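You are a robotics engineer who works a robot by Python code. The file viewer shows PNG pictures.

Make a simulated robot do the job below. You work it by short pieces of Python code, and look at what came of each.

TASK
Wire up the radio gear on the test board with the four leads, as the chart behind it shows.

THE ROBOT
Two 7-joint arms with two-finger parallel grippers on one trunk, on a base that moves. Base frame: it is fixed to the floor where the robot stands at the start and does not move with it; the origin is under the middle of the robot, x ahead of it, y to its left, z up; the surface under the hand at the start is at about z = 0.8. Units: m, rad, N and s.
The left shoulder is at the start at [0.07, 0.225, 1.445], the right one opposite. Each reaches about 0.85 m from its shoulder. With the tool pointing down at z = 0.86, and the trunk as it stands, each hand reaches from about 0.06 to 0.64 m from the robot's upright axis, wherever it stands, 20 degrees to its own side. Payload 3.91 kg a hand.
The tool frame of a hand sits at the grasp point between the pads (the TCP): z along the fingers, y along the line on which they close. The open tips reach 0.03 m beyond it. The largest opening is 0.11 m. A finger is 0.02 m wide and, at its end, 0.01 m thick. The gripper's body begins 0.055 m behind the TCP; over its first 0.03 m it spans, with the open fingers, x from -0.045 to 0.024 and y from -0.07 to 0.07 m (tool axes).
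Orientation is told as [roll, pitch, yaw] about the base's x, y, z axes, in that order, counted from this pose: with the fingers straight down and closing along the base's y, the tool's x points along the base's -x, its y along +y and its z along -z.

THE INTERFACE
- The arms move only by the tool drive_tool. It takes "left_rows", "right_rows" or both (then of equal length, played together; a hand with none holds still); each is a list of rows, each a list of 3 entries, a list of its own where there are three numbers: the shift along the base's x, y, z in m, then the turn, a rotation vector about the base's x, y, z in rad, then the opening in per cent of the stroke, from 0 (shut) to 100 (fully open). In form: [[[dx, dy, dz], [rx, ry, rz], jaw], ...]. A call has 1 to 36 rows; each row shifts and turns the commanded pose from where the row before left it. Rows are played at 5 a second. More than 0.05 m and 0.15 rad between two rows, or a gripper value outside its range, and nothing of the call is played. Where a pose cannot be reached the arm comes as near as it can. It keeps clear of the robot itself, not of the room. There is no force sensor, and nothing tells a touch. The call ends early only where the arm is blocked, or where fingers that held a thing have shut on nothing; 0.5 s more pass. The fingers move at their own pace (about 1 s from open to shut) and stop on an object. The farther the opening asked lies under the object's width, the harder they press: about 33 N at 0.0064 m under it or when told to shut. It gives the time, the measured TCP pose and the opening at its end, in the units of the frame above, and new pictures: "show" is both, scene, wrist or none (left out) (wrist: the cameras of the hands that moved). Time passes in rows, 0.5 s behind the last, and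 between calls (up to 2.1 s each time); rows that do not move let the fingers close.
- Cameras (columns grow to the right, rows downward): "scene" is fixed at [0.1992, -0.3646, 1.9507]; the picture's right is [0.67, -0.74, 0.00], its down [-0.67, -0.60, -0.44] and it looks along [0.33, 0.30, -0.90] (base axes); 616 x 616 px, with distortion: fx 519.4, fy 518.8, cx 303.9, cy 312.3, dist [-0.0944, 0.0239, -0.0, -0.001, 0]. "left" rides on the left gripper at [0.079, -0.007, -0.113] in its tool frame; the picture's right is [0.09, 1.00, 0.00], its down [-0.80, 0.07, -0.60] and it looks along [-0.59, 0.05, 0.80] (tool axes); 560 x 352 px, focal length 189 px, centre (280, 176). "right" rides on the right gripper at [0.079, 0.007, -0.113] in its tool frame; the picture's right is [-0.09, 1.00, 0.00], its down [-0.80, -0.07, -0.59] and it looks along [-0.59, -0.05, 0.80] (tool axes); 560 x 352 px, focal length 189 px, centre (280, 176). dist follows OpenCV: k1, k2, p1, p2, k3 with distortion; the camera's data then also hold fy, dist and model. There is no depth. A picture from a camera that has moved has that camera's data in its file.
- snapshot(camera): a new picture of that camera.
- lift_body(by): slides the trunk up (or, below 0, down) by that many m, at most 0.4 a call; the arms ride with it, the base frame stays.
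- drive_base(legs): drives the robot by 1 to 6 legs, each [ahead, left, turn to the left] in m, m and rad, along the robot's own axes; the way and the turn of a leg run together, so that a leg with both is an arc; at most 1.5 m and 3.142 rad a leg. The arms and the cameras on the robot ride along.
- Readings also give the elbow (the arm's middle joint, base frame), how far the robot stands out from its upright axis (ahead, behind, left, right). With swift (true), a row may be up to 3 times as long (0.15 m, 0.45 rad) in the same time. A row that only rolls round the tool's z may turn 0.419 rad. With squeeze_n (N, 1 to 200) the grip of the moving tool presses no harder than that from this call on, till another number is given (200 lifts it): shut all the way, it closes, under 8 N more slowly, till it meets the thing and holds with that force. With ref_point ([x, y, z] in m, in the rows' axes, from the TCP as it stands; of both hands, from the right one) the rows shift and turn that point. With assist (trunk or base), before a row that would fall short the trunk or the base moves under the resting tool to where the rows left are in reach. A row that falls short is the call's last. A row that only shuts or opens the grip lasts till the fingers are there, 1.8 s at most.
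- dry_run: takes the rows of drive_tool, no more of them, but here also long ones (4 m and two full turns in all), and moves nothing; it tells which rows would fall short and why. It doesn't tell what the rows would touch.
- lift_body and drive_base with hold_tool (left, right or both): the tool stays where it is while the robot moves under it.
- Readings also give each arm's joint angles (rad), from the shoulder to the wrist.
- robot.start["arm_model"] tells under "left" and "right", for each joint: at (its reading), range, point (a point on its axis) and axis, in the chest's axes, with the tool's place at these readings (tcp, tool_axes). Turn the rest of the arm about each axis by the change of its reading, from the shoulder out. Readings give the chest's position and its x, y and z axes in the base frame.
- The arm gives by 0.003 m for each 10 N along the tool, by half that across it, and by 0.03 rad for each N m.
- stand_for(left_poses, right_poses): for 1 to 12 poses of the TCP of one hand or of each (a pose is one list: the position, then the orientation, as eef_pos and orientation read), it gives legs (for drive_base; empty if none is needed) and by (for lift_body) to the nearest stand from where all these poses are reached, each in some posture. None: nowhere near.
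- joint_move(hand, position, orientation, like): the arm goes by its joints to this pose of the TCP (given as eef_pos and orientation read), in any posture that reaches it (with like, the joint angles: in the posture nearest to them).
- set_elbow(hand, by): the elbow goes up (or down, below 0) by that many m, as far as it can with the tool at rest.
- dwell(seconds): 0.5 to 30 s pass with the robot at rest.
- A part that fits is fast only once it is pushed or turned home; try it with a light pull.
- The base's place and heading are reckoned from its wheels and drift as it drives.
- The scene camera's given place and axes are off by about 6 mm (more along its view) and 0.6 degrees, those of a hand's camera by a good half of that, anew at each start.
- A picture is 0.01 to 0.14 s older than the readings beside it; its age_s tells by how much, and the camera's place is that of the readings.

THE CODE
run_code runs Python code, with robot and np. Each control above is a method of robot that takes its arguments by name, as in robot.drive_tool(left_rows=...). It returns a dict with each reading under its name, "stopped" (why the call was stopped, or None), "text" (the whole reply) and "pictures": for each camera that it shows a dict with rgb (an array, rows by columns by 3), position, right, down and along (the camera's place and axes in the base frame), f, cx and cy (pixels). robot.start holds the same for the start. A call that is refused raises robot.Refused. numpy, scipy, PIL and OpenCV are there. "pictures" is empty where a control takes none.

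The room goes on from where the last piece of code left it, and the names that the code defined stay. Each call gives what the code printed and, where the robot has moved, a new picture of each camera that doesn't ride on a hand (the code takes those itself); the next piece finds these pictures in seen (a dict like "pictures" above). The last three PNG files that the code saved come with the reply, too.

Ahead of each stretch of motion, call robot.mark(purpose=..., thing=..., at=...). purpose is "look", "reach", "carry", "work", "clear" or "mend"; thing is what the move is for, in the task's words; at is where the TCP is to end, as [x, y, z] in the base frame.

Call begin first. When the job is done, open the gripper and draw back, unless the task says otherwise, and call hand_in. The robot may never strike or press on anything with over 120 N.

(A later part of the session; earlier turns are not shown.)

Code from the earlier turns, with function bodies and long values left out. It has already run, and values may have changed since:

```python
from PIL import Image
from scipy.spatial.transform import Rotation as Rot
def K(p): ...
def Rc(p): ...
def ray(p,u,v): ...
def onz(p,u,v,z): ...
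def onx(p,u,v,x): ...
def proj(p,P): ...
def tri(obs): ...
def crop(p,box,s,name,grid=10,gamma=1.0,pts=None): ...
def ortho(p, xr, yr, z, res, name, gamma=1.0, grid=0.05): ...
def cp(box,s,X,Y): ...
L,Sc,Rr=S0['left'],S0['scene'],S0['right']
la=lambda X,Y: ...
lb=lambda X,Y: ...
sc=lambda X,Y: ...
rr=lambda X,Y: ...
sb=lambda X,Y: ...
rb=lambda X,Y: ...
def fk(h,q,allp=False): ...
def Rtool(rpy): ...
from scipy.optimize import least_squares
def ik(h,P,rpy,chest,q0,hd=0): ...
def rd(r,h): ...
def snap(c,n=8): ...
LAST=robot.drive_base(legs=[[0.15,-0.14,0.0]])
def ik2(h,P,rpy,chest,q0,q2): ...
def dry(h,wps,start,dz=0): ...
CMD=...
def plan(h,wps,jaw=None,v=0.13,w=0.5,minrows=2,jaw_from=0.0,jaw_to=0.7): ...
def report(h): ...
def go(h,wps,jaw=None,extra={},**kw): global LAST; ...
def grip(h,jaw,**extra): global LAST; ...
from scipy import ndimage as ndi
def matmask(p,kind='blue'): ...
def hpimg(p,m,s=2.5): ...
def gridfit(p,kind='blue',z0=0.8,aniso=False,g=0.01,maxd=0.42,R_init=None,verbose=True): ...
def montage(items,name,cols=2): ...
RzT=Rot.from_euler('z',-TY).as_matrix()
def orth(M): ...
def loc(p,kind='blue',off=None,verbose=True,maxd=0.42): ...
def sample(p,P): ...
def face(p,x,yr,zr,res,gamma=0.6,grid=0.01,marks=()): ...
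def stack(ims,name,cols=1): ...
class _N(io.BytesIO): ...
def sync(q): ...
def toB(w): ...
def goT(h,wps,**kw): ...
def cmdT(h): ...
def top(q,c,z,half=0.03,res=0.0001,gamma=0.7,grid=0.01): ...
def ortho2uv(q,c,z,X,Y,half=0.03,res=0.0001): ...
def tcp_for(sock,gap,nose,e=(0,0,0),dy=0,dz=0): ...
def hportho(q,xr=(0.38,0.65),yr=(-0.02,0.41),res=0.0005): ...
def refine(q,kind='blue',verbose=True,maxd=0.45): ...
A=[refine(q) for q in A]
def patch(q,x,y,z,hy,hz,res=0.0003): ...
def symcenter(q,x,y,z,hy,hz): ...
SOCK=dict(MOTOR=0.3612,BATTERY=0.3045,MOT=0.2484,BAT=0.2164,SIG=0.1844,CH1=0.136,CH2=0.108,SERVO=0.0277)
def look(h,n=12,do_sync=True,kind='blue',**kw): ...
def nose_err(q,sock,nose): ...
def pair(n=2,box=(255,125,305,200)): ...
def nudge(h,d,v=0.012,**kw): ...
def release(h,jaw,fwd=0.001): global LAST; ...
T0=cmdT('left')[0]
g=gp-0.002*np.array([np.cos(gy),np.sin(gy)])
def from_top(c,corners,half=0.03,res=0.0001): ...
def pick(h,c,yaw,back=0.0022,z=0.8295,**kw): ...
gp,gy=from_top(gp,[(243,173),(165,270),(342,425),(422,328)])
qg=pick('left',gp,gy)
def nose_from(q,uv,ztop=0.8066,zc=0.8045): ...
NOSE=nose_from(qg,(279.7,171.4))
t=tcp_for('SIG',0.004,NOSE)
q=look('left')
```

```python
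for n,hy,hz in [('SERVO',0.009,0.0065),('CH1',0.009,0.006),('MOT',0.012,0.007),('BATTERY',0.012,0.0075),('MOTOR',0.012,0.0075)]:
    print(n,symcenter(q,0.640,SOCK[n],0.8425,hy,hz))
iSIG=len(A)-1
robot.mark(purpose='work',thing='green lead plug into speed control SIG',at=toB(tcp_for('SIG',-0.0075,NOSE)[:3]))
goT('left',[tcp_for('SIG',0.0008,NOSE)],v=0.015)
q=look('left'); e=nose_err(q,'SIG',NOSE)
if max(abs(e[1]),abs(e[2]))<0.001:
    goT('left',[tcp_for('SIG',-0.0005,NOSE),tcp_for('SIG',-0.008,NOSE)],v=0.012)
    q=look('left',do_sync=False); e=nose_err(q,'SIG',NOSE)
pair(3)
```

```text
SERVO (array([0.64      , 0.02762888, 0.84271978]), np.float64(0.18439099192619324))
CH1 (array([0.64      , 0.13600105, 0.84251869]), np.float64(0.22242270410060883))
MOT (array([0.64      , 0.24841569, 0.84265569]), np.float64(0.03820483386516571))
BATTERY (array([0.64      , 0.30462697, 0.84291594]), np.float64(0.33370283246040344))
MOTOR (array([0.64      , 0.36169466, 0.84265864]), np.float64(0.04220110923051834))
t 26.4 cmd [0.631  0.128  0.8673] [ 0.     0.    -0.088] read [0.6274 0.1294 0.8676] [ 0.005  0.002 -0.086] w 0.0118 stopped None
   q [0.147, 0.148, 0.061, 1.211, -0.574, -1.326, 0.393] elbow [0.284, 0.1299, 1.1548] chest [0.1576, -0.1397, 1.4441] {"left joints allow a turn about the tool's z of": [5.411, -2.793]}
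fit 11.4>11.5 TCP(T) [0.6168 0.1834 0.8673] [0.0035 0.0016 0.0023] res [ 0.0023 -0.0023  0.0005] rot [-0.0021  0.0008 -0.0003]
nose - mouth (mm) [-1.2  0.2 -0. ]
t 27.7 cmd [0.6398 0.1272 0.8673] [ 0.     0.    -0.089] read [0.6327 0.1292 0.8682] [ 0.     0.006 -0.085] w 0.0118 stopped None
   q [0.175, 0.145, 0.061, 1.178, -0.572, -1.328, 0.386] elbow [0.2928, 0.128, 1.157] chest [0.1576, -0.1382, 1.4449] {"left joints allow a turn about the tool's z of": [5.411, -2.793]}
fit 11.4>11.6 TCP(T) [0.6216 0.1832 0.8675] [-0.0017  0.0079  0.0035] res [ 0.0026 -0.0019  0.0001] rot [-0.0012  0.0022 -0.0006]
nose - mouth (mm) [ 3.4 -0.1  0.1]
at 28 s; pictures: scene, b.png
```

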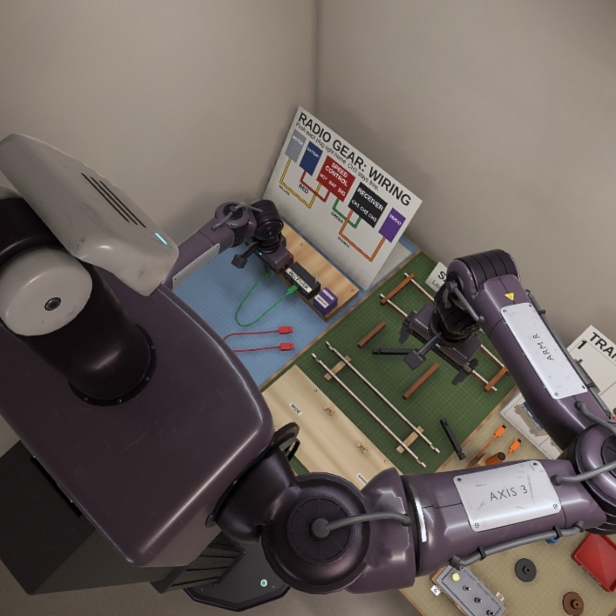

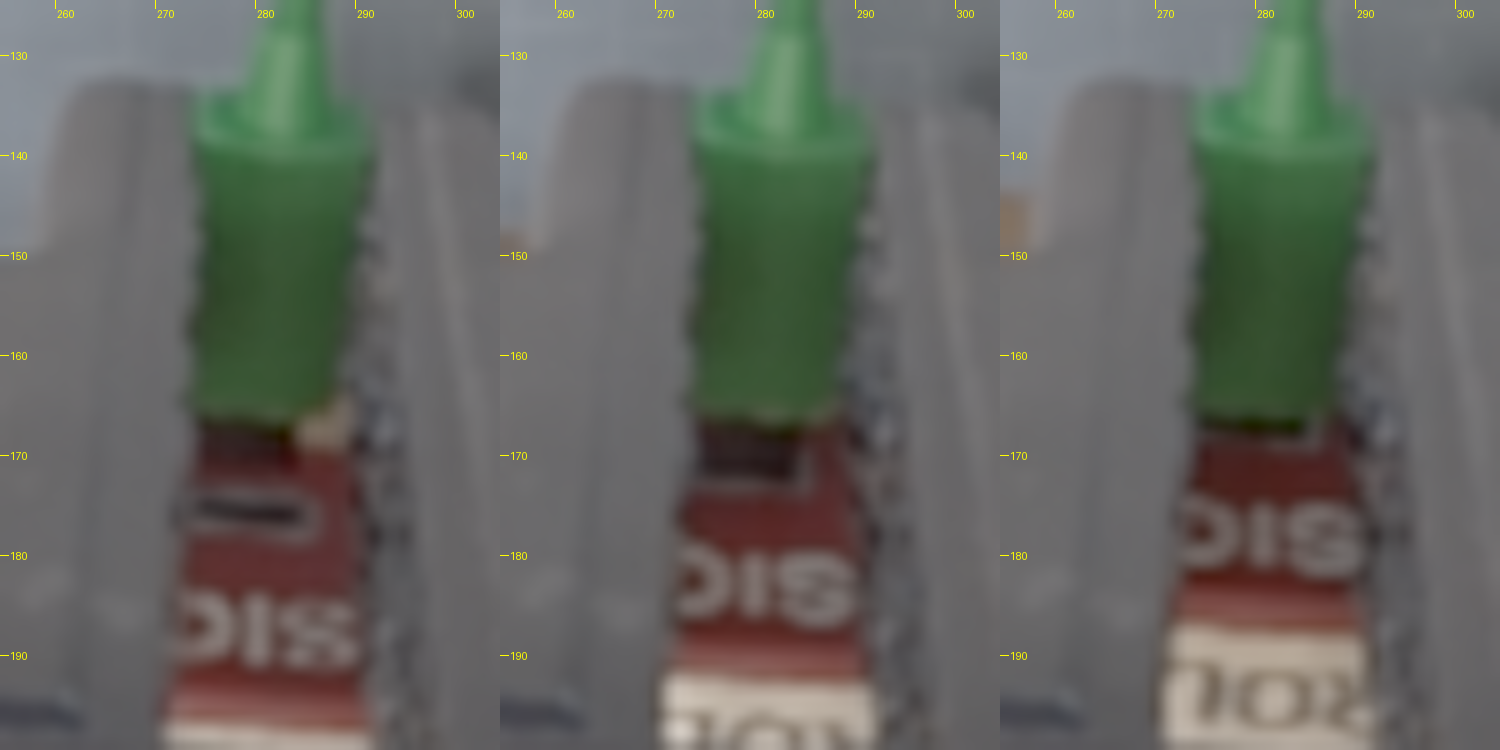

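```python
SOCK.update(MOTOR=0.3613,BATTERY=0.3045,SIG=0.1843,BAT=0.2163,MOT=0.2483)
goT('left',[tcp_for('SIG',-0.0145,NOSE)],v=0.012)
q=look('left',do_sync=False); e=nose_err(q,'SIG',NOSE)
if e[0]>0.0071:
    goT('left',[tcp_for('SIG',-0.0065,NOSE)],v=0.02)
    q=look('left',do_sync=False); e=nose_err(q,'SIG',NOSE)
pair(3)
stack([top(A[i],(0.556,0.054),z) for i in (2,3,5) for z in (0.810,0.812)],'a.png',2)
```

```text
t 28.7 cmd [0.6462 0.1266 0.8673] [ 0.     0.    -0.088] read [0.6371 0.1303 0.8678] [ 0.     0.008 -0.087] w 0.0118 stopped None
   q [0.195, 0.145, 0.054, 1.152, -0.565, -1.326, 0.382] elbow [0.3019, 0.1297, 1.1581] chest [0.155, -0.1389, 1.4436] {"left joints allow a turn about the tool's z of": [5.411, -2.793]}
fit 11.7>11.8 TCP(T) [0.626  0.1832 0.8675] [-0.0012  0.0114  0.0019] res [ 0.0027 -0.0028  0.0003] rot [-0.0016  0.0023  0.0003]
nose - mouth (mm) [ 7.7  0.  -0. ]
t 29.7 cmd [0.6383 0.1273 0.8673] [ 0.     0.    -0.088] read [0.6368 0.1303 0.8676] [-0.003 -0.005 -0.085] w 0.0118 stopped None
   q [0.169, 0.147, 0.059, 1.185, -0.569, -1.318, 0.386] elbow [0.2935, 0.1281, 1.1556] chest [0.1595, -0.1393, 1.4442] {"left joints allow a turn about the tool's z of": [5.411, -2.793]}
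fit 11.7>11.8 TCP(T) [0.6257 0.1832 0.8673] [-0.0023 -0.0031  0.0028] res [ 0.0024 -0.0026 -0.0002] rot [-0.0007  0.0022 -0.0001]
nose - mouth (mm) [7.7 0.  0.1]
at 30 s; pictures: scene, b.png, a.png
```

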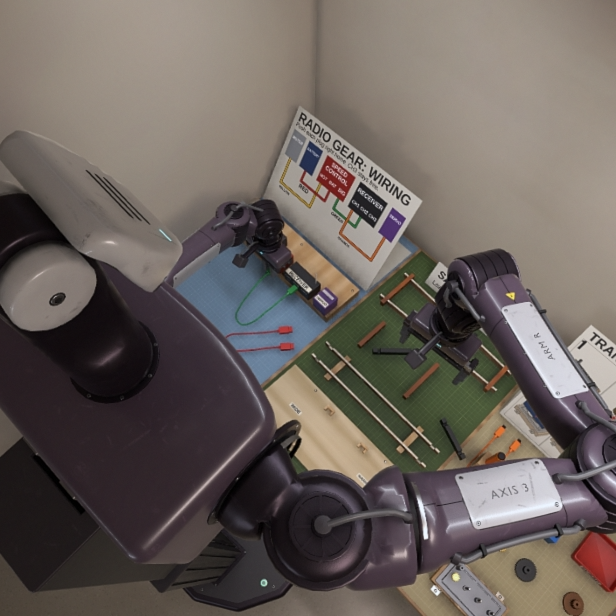

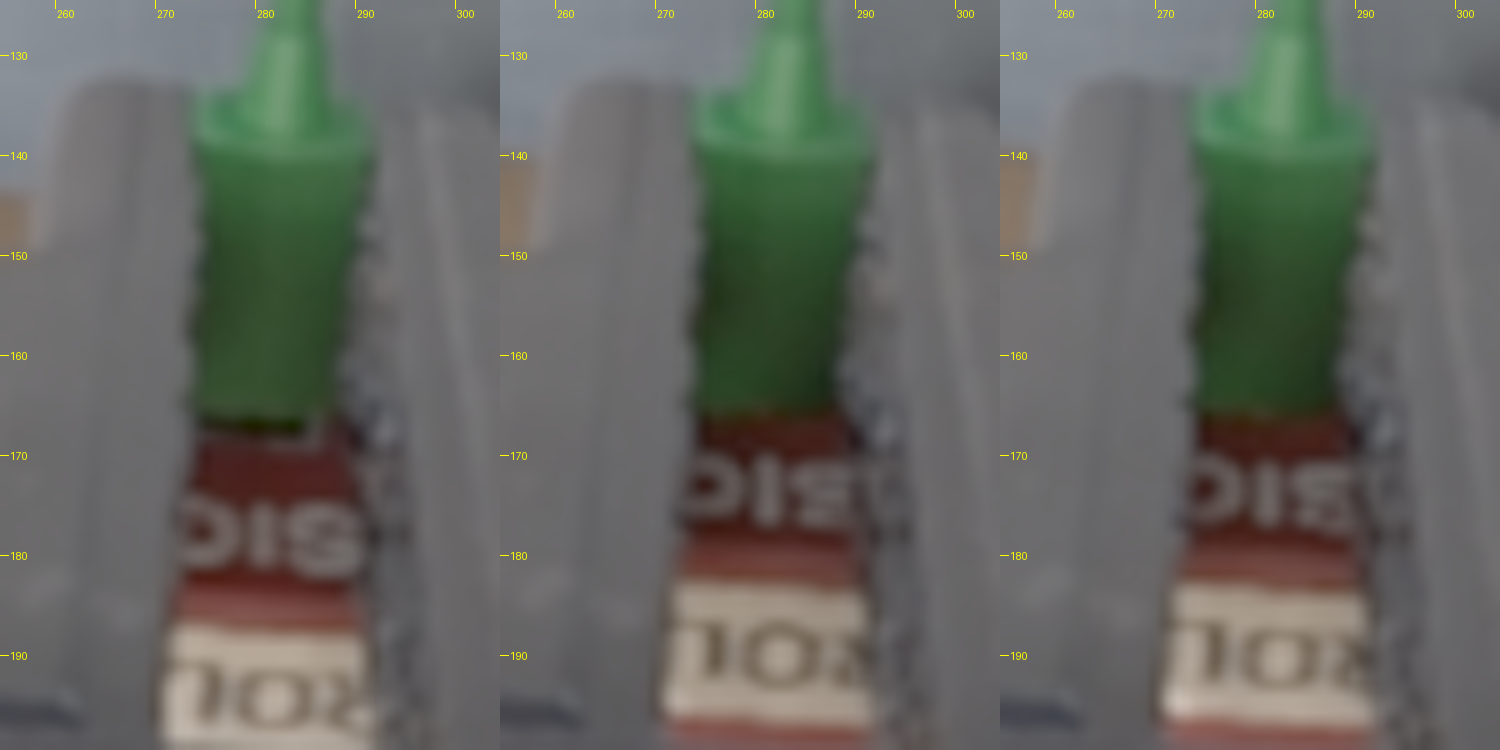

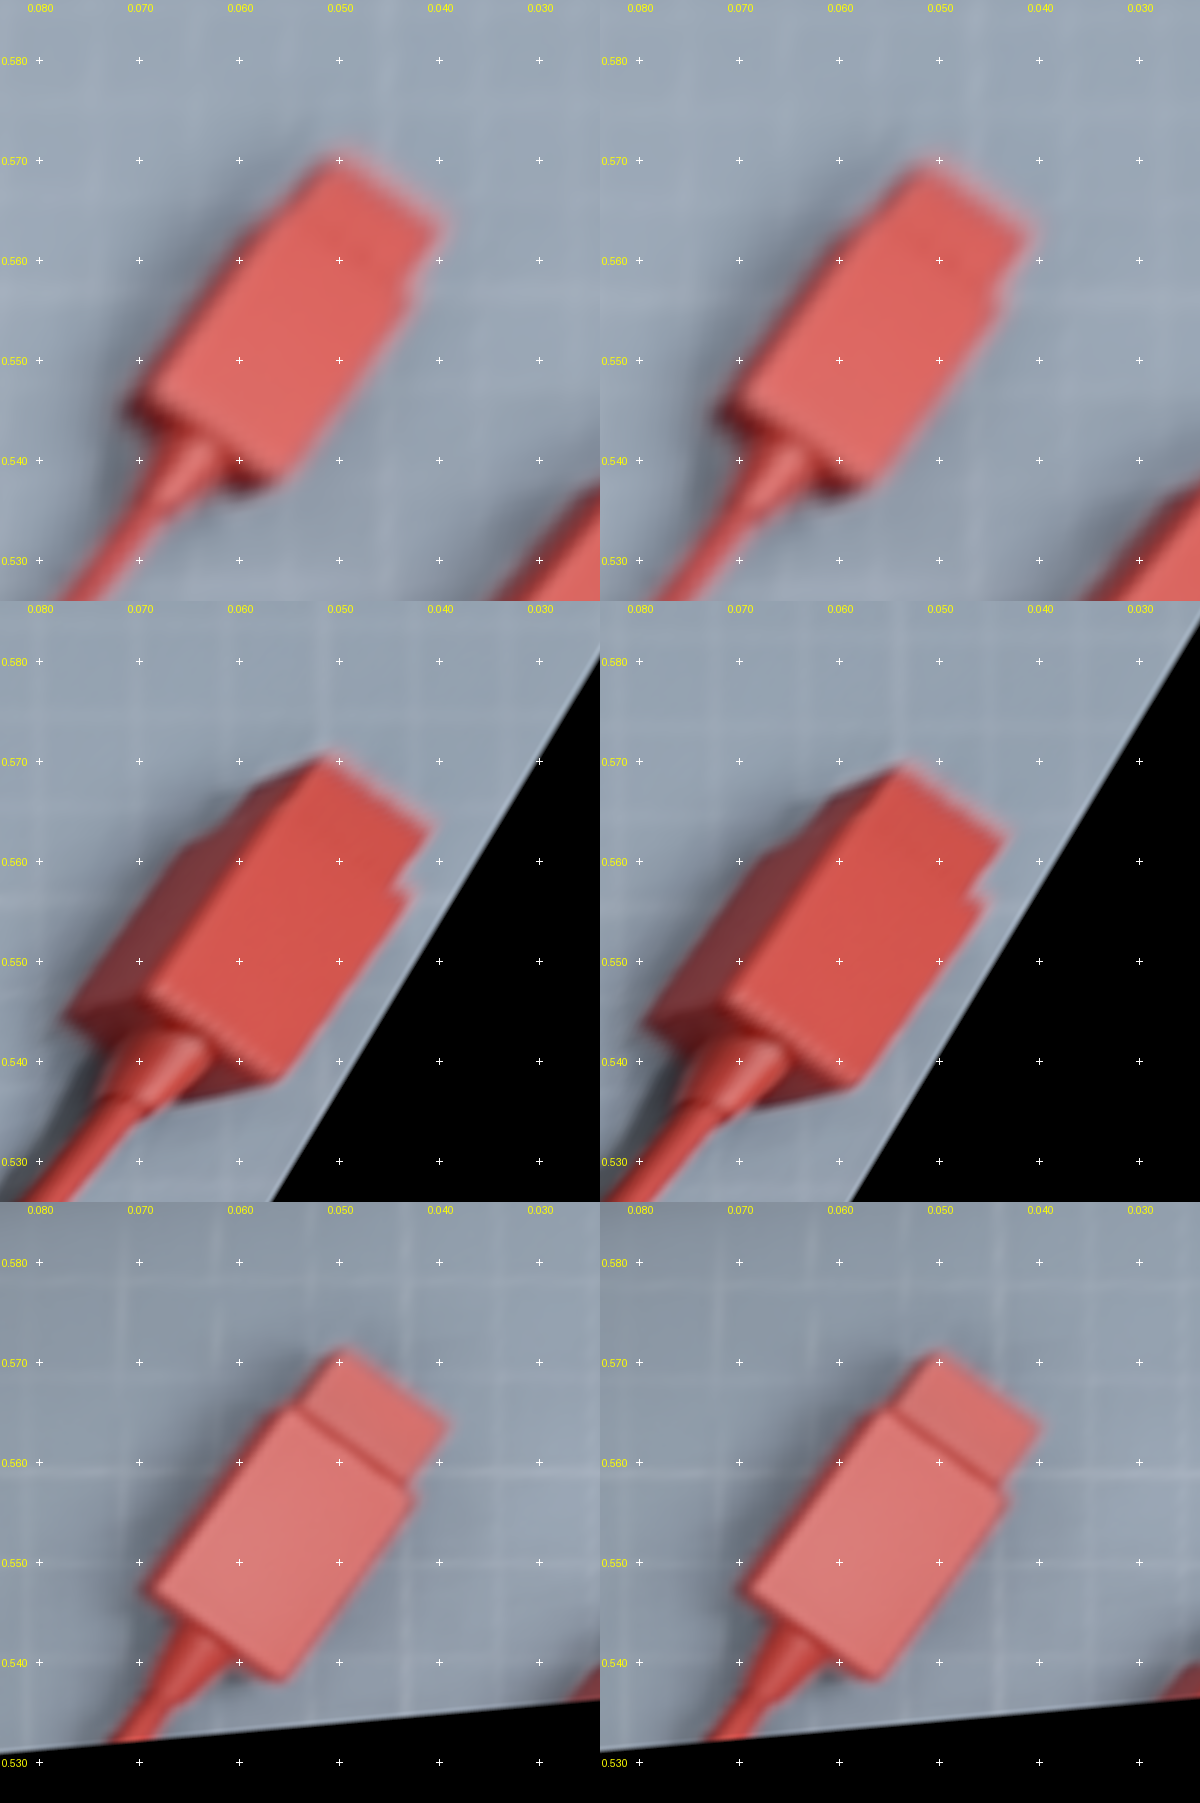

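```python
gp,gy=from_top((0.556,0.054),[(290,203),(418,297),(148,387),(280,482)])
T0=cmdT('left')[0]
robot.mark(purpose='clear',thing='green lead plug in SIG',at=toB(T0+[0,0,0.022]))
release('left',24)
g=gp-0.002*np.array([np.cos(gy),np.sin(gy)])
robot.mark(purpose='reach',thing='red lead plug',at=toB([*g,0.83]))
goT('left',[[*(T0+[-0.001,0,0.022]),0],[0.59,0.115,0.893,-0.32],[*g,0.849,gy]],jaw=29,v=0.11,w=0.55)
q=look('left')
crop(q,(0,0,560,260),2.5,'a.png',grid=20)
stack([top(q,gp,0.810),crop(q,(250,110,310,170),10,_N(),gamma=0.6)],'b.png',2)
```

```text
centre [0.5518 0.0556] yaw -0.649 L 0.0232 W 0.0159
w 0.0266
t 33.8 cmd [0.553 0.008 0.849] [ 0.     0.    -0.738] read [0.5491 0.01   0.8515] [ 0.001 -0.007 -0.74 ] w 0.0329 stopped None
   q [-0.002, 0.206, -0.312, 1.4, -0.682, -1.258, 0.239] elbow [0.2434, 0.1389, 1.1493] chest [0.1585, -0.1404, 1.4442] {"left joints allow a turn about the tool's z of": [5.061, -2.793]}
fit 12.2>12.8 TCP(T) [0.5494 0.0569 0.8501] [ 1.000e-04 -3.500e-03 -6.512e-01] res [ 0.003  -0.0012  0.    ] rot [-0.0004  0.0025 -0.0001]
at 34 s; pictures: scene, a.png, b.png
```

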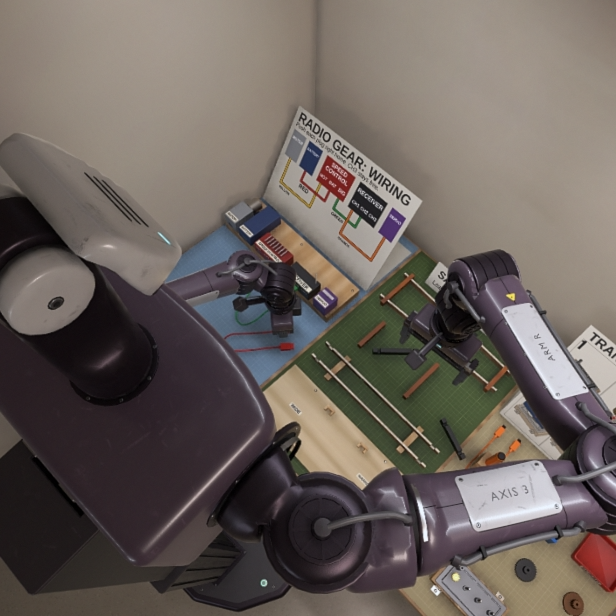

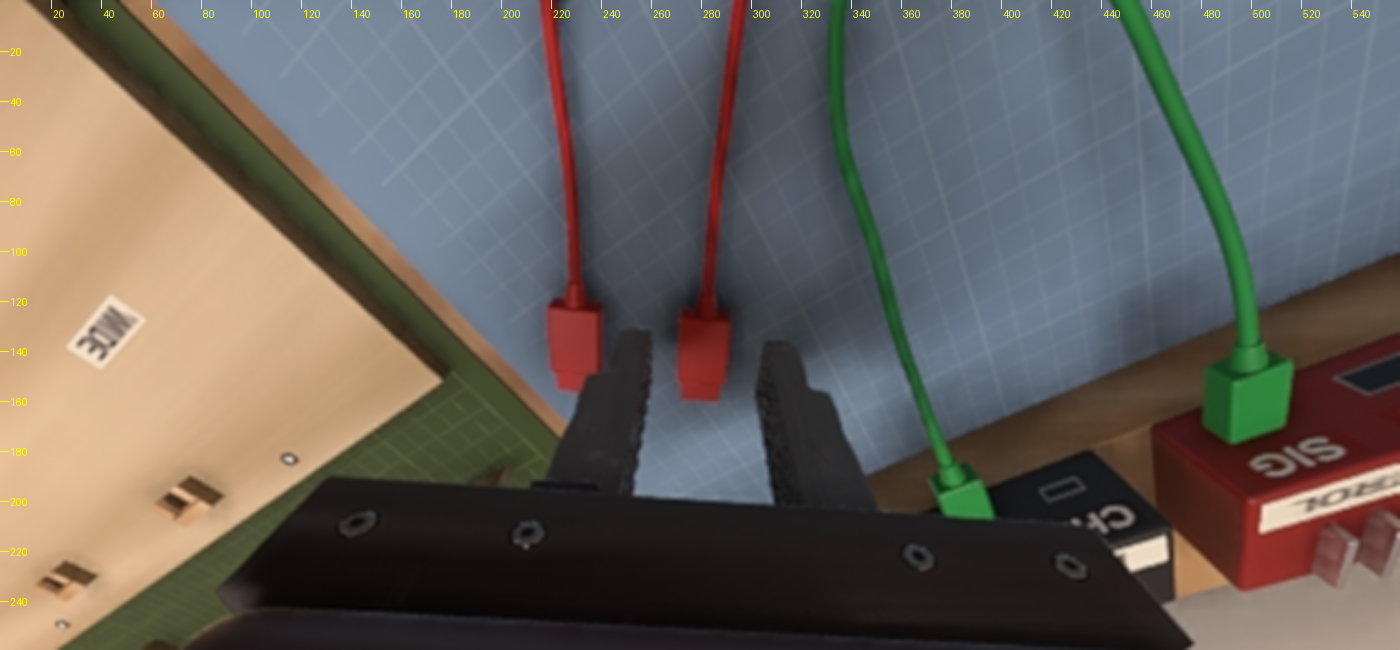

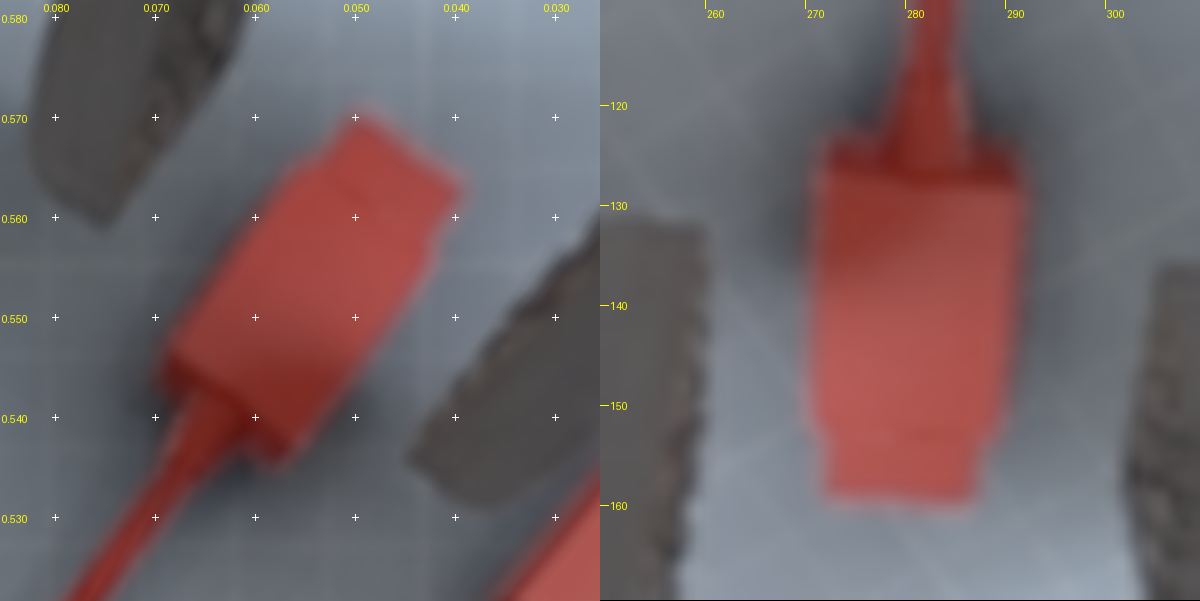

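```python
qg=pick('left',gp,gy)
stack([crop(qg,(255,125,305,200),10,_N(),gamma=0.5),top(qg,gp,0.810)],'b.png',2)
```

```text
t 35.0 cmd [0.5529 0.0081 0.8295] [ 0.     0.    -0.738] read [0.5494 0.0097 0.8304] [ 0.    -0.002 -0.738] w 0.0329 stopped None
   q [0.031, 0.22, -0.37, 1.318, -0.623, -1.196, 0.225] elbow [0.2523, 0.1426, 1.1496] chest [0.1584, -0.1405, 1.4442] {"left joints allow a turn about the tool's z of": [5.061, -2.443]}
t 35.8 cmd [0.5529 0.0081 0.8295] [ 0.     0.    -0.738] read [0.5498 0.01   0.8307] [ 0.    -0.002 -0.738] w 0.0159 stopped None
   q [0.031, 0.22, -0.368, 1.318, -0.627, -1.197, 0.225] elbow [0.2522, 0.1447, 1.1526] chest [0.1585, -0.1404, 1.4442] {"left joints allow a turn about the tool's z of": [5.061, -2.443]}
fit 13.1>13.4 TCP(T) [0.5504 0.0566 0.83  ] [-1.000e-03  1.000e-04 -6.502e-01] res [ 0.0026 -0.0018 -0.0004] rot [-0.0006  0.0025 -0.0015]
at 36 s; pictures: scene, b.png
```

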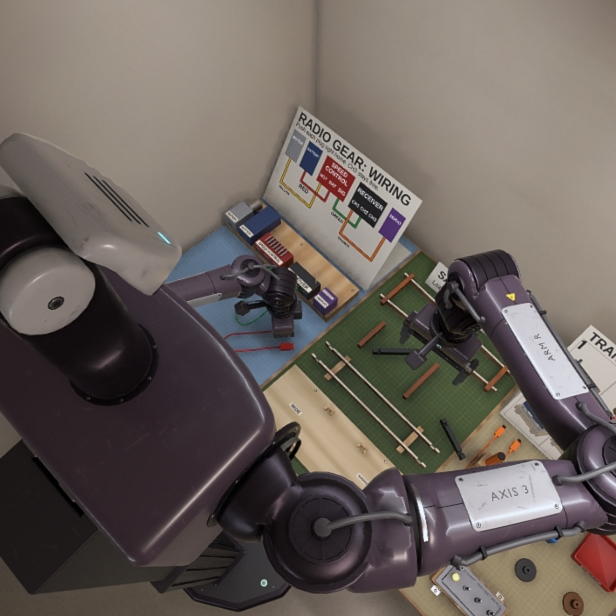

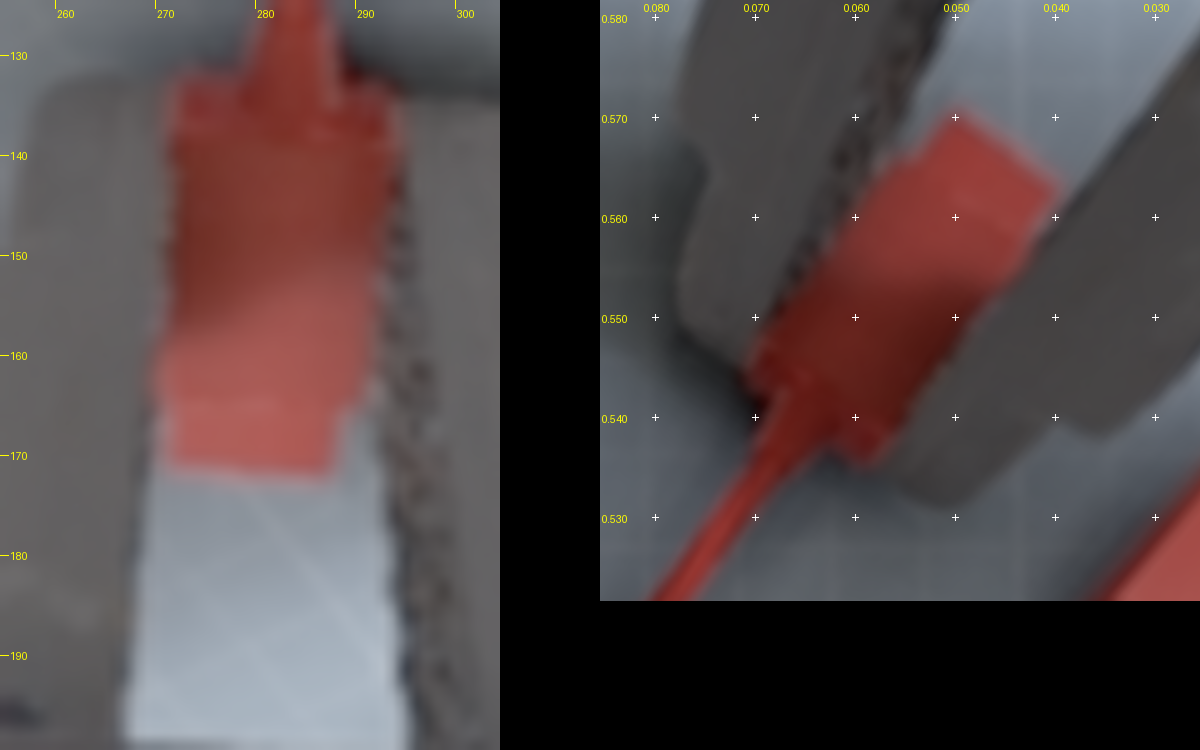

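```python
ZS=0.8425
NOSE=nose_from(qg,(279.4,172.1),0.8085,0.805)
t=tcp_for('BATTERY',0.004,NOSE)
robot.mark(purpose='carry',thing='red lead plug to BATTERY',at=toB(t[:3]))
goT('left',[[0.538,0.075,0.875,-0.5],[0.54,0.18,0.905,0.0],[0.575,0.285,0.88,0.1],t],v=0.09,w=0.5)
q=look('left'); nose_err(q,'BATTERY',NOSE); pair(2)
crop(q,(0,0,560,260),2.5,'a.png',grid=20)
s=snap('scene'); crop(s,(180,230,340,400),7,'c.png')
```

```text
nose in tool [-0.0216  0.0008  0.025 ]
t 40.6 cmd [0.6388 0.2482 0.8675] [ 0.     0.    -0.089] read [0.636  0.2513 0.8674] [ 0.001 -0.001 -0.086] w 0.0159 stopped None
   q [0.246, 0.272, 0.255, 1.009, -0.653, -1.251, 0.229] elbow [0.3098, 0.1697, 1.169] chest [0.1589, -0.1392, 1.4446] {"left joints allow a turn about the tool's z of": [5.061, -5.934]}
fit 11.4>11.5 TCP(T) [0.6143 0.3032 0.866 ] [0.0006 0.     0.0056] res [ 0.0024 -0.003  -0.0006] rot [-0.002   0.0013  0.0013]
nose - mouth (mm) [-4.1 -0.3 -1.5]
at 41 s; pictures: scene, b.png, a.png, c.png
```

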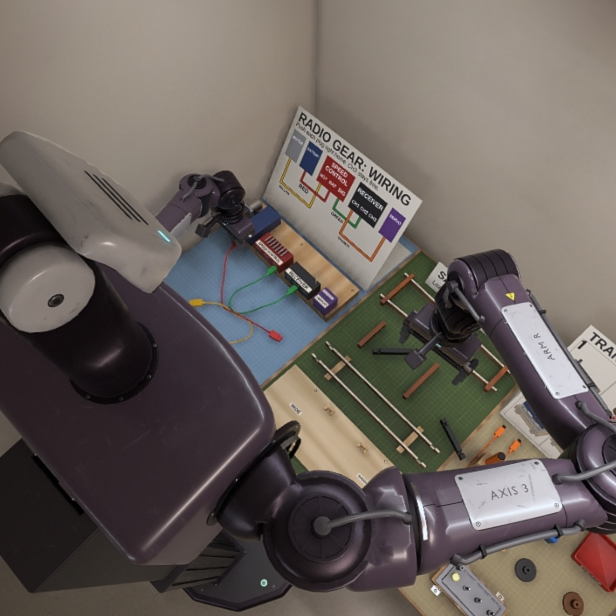

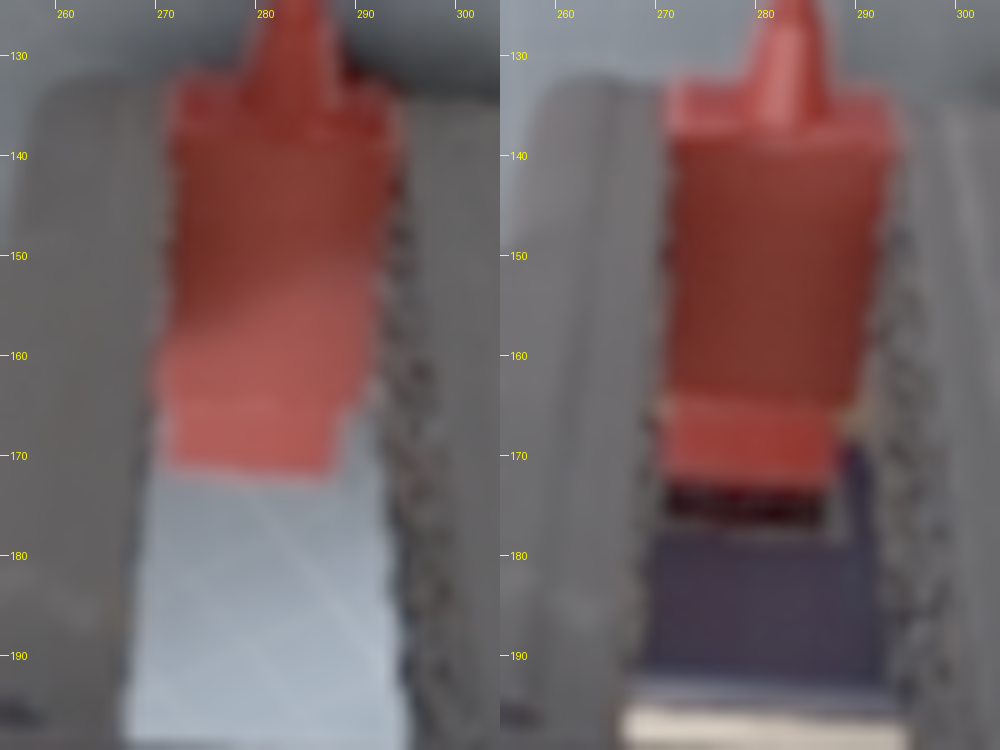

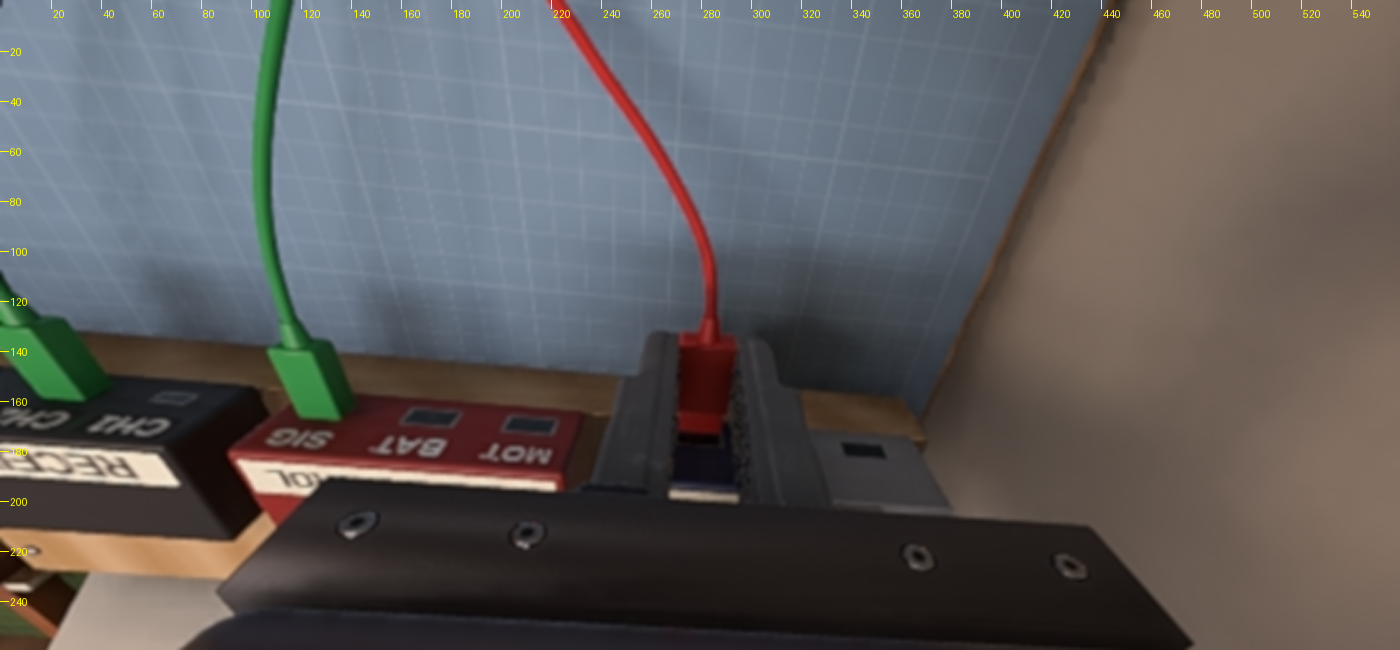

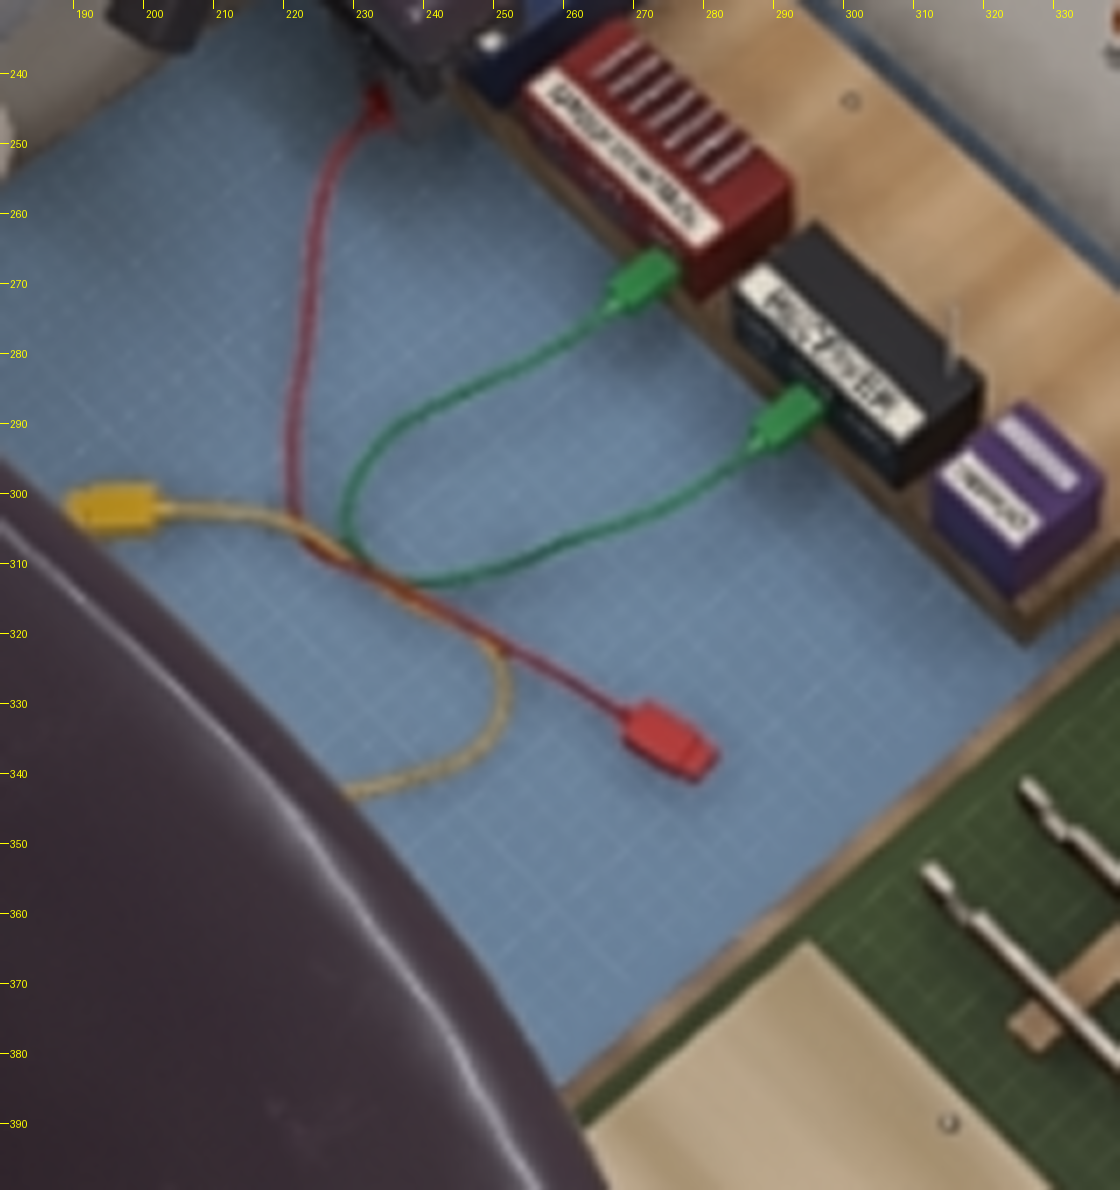

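```python
iBATT=len(A)-1
def seat(h,sock,nose,depth=0.015,e=(0,0,0),tol=0.001):
    goT(h,[tcp_for(sock,0.0008,nose,e)],v=0.015)
    q=look(h); er=nose_err(q,sock,nose)
    if max(abs(er[1]),abs(er[2]))<tol:
        goT(h,[tcp_for(sock,-0.0005,nose,e),tcp_for(sock,-depth,nose,e)],v=0.012)
        q=look(h,do_sync=False); er=nose_err(q,sock,nose)
    return er
robot.mark(purpose='work',thing='red lead plug into BATTERY',at=toB(tcp_for('BATTERY',-0.008,NOSE)[:3]))
e=seat('left','BATTERY',NOSE,0.014)
pair(3)
```

```text
t 41.6 cmd [0.642  0.2479 0.8675] [ 0.     0.    -0.088] read [0.6388 0.2512 0.8687] [ 0.001 -0.002 -0.094] w 0.0159 stopped None
   q [0.257, 0.274, 0.253, 1.002, -0.656, -1.255, 0.222] elbow [0.319, 0.1713, 1.1735] chest [0.1587, -0.1391, 1.4446] {"left joints allow a turn about the tool's z of": [5.061, -5.934]}
fit 11.5>11.6 TCP(T) [0.6172 0.3038 0.868 ] [ 0.0002  0.001  -0.003 ] res [ 0.002  -0.0028  0.    ] rot [-0.0002  0.003   0.0012]
nose - mouth (mm) [-1.2  0.1  0.5]
t 43.7 cmd [0.6568 0.2466 0.8675] [ 0.     0.    -0.088] read [0.6495 0.2495 0.8701] [ 0.001  0.01  -0.092] w 0.0159 stopped None
   q [0.311, 0.281, 0.222, 0.929, -0.628, -1.25, 0.208] elbow [0.3291, 0.172, 1.1764] chest [0.1558, -0.1393, 1.4441] {"left joints allow a turn about the tool's z of": [5.061, -5.934]}
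fit 11.9>12.0 TCP(T) [0.6265 0.3037 0.868 ] [ 0.0004  0.0144 -0.0026] res [ 0.0012 -0.0023 -0.0008] rot [-0.0005  0.004  -0.0003]
nose - mouth (mm) [ 7.8 -0.1  0.3]
at 44 s; pictures: scene, b.png
```

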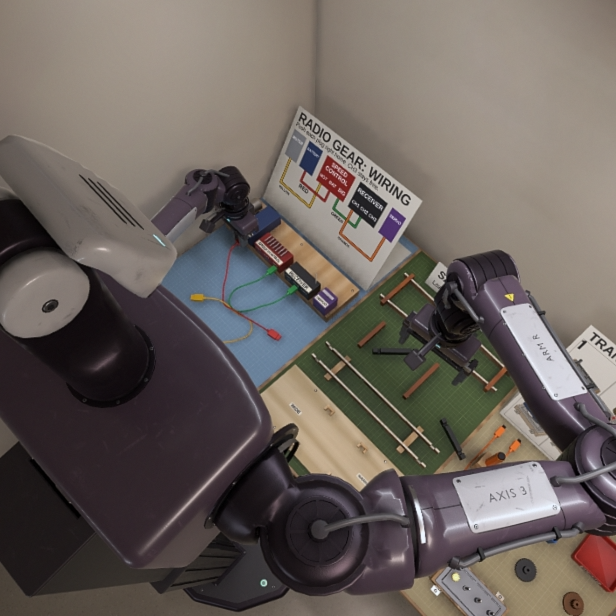

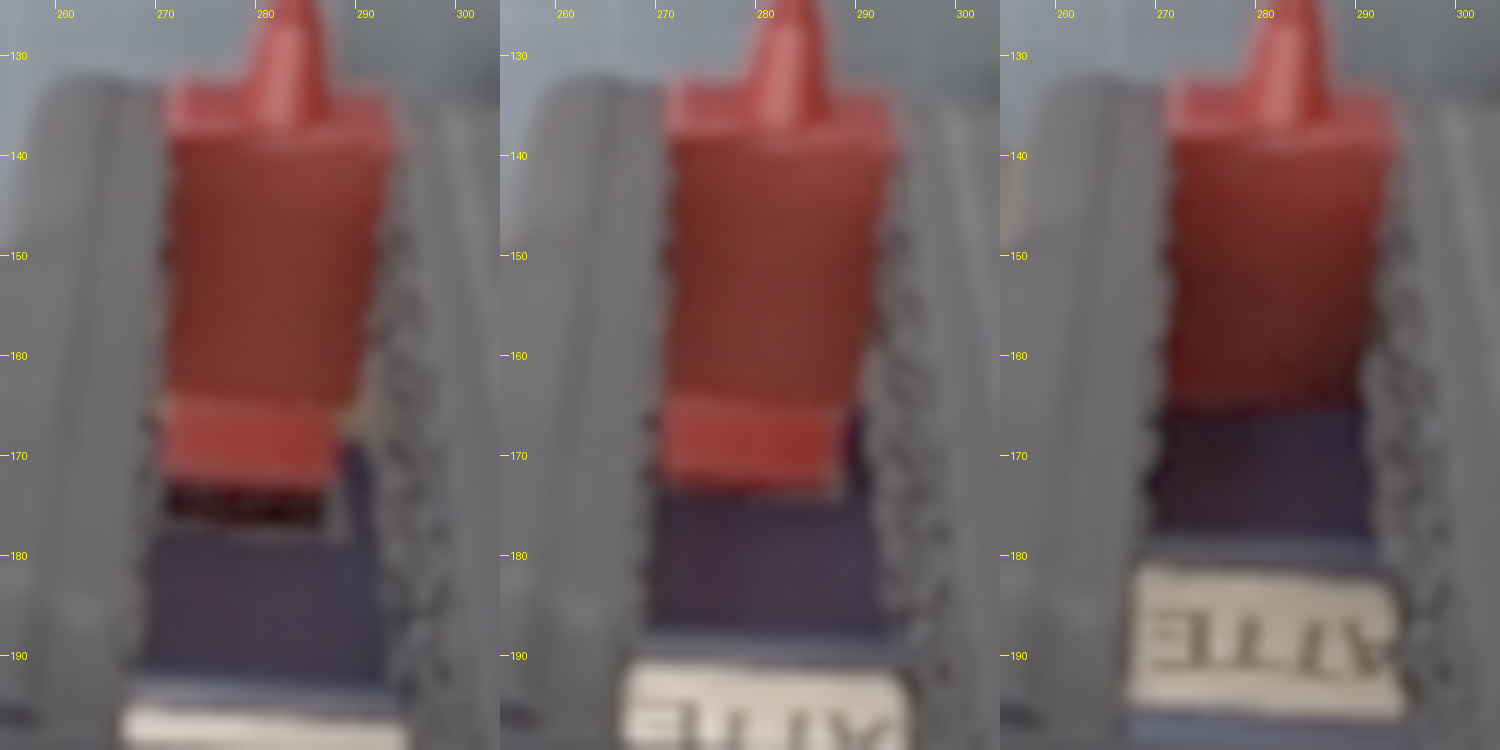

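```python
goT('left',[tcp_for('BATTERY',-0.0168,NOSE)],v=0.012)
q=look('left',do_sync=False); e=nose_err(q,'BATTERY',NOSE); pair(2)
```

```text
t 44.5 cmd [0.6596 0.2463 0.8675] [ 0.     0.    -0.088] read [0.6497 0.2495 0.8702] [ 0.002  0.018 -0.093] w 0.0159 stopped None
   q [0.325, 0.283, 0.215, 0.908, -0.621, -1.251, 0.202] elbow [0.3357, 0.1761, 1.1795] chest [0.1529, -0.1407, 1.4449] {"left joints allow a turn about the tool's z of": [5.061, -5.934]}
fit 11.8>12.0 TCP(T) [0.6267 0.3037 0.8681] [ 0.0006  0.0197 -0.0028] res [ 0.0014 -0.0025 -0.001 ] rot [-0.0007  0.0026  0.0014]
nose - mouth (mm) [ 7.8 -0.1  0.2]
at 45 s; pictures: scene, b.png
```

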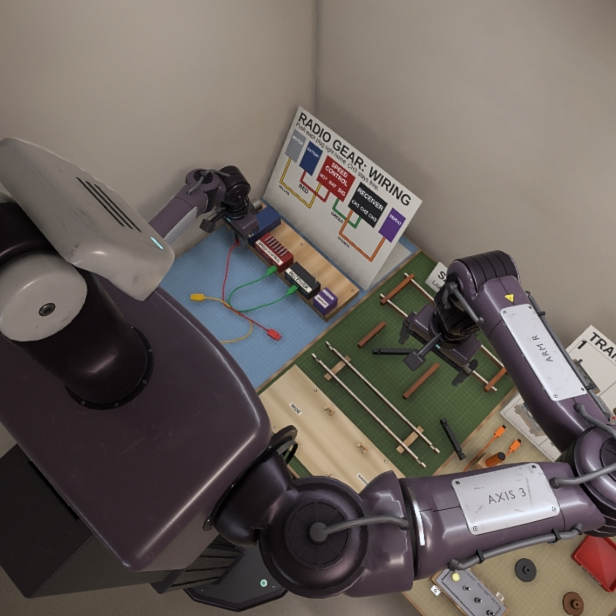

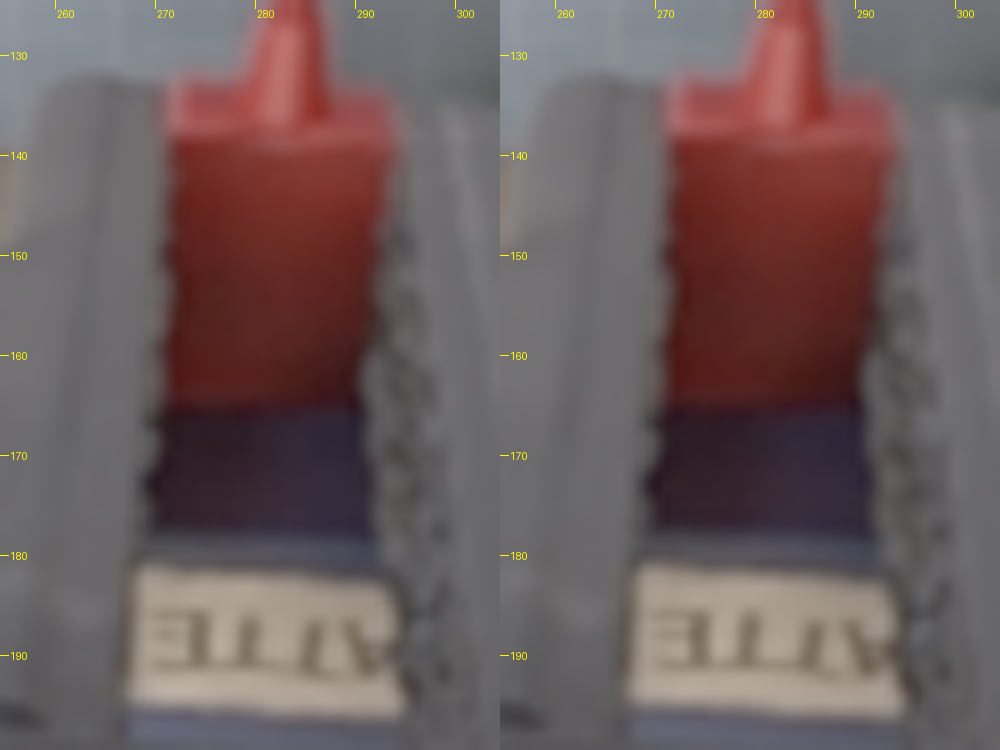

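```python
goT('left',[tcp_for('BATTERY',-0.0066,NOSE)],v=0.02)
q=look('left',do_sync=False); e=nose_err(q,'BATTERY',NOSE)
# register the scene camera on the start picture
def blob(p,uv,fn,r=12):
    a=p['rgbf']; u,v=int(uv[0]),int(uv[1]); m=fn(a[v-r:v+r+1,u-r:u+r+1]); m=ndi.binary_opening(m,np.ones((4,4)))
    l,n=ndi.label(m); cs=np.array(ndi.center_of_mass(m,l,range(1,n+1)))[:,::-1]+[u-r,v-r]
    return cs[np.argmin(np.linalg.norm(cs-uv,axis=1))]
obj=[[0.5637,0.2762,0.806],[0.5685,0.2325,0.806],onz(A[0],*cp((100,0),7,990,125),0.81),onz(A[0],*cp((100,0),7,143,628),0.807),[0.6505,0.108,0.864],[0.651,0.0265,0.868],[0.629,0.108,0.845],[0.629,0.1843,0.845],[0.6425,0.001,0.8]]
img=[cp((175,190),7,388,556),cp((175,190),7,472,626),cp((175,190),7,205,962),cp((175,190),7,767,1097),cp((180,230),7,830,350),cp((180,230),7,991,497),cp((180,230),7,787,418),cp((180,230),7,643,278),cp((180,230),7,1025,647)]
obj=np.array(obj,float);img=np.array(img)
def sceneT(p,x=None):
    x=SX if x is None else x
    q=dict(p); Rm=Rot.from_rotvec(x[:3]).as_matrix()@RzT@orth(Rc(p)); q['right'],q['down'],q['along']=Rm.T; q['position']=RzT@p['position']+x[3:]; return q
sol=least_squares(lambda x:np.r_[(proj(sceneT(Sc,x),obj)-img).ravel()/0.5,x[:3]/0.01,x[3:]/0.01],np.zeros(6)); SX=sol.x; print(SX.round(4),sol.fun.round(1))
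s=sceneT(snap('scene')); ortho(s,(0.33,0.70),(-0.03,0.43),0.806,0.0004,'a.png',gamma=0.8,grid=0.02)
def wall(q,y,res=0.001):
    Z,X=np.meshgrid(np.arange(0.98,0.78,-res),np.arange(0.45,0.85,res),indexing='ij')
    o=sample(q,np.stack([X,np.full(X.shape,y),Z],-1)); m=(o[...,0]>o[...,2]*1.12)&(o[...,0]>80)&(o[...,0]<o[...,2]*1.5)
    m=ndi.binary_erosion(m,iterations=4); l=np.log(o.mean(-1).clip(1))
    g=lambda s_:ndi.gaussian_filter(l*m,s_)/np.maximum(ndi.gaussian_filter(m*1.,s_),1e-3)
    return (g(1.5)-g(12))*m,m
stack([Image.fromarray(np.clip(128+wall(A[i],0.425)[0]*5000,0,255).astype(np.uint8)).resize((800,400)).convert('RGB') for i in (0,1,2,3,iSIG,iBATT)],'b.png',2)
```

```text
t 45.6 cmd [0.6494 0.2472 0.8675] [ 0.     0.    -0.088] read [0.6493 0.2495 0.87  ] [ 0.003  0.001 -0.091] w 0.0159 stopped None
   q [0.29, 0.279, 0.236, 0.96, -0.641, -1.248, 0.213] elbow [0.3235, 0.1721, 1.1765] chest [0.1578, -0.1394, 1.4444] {"left joints allow a turn about the tool's z of": [5.061, -5.934]}
fit 11.9>12.0 TCP(T) [0.6262 0.3037 0.8679] [ 0.0002  0.003  -0.004 ] res [ 0.0019 -0.0022 -0.0009] rot [-0.0018  0.0018 -0.0007]
nose - mouth (mm) [ 7.8 -0.1  0.4]
[-0.0026  0.0023  0.0021  0.0066 -0.0118  0.0068] [-0.8  0.7 -0.3  0.  -0.4 -0.6  1.4 -1.1  0.3  0.5  1.3  0.6 -0.2 -0.8
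 -0.4 -0.2 -0.8  0.8 -0.3  0.2  0.2  0.7 -1.2  0.7]
at 46 s; pictures: scene, a.png, b.png
```

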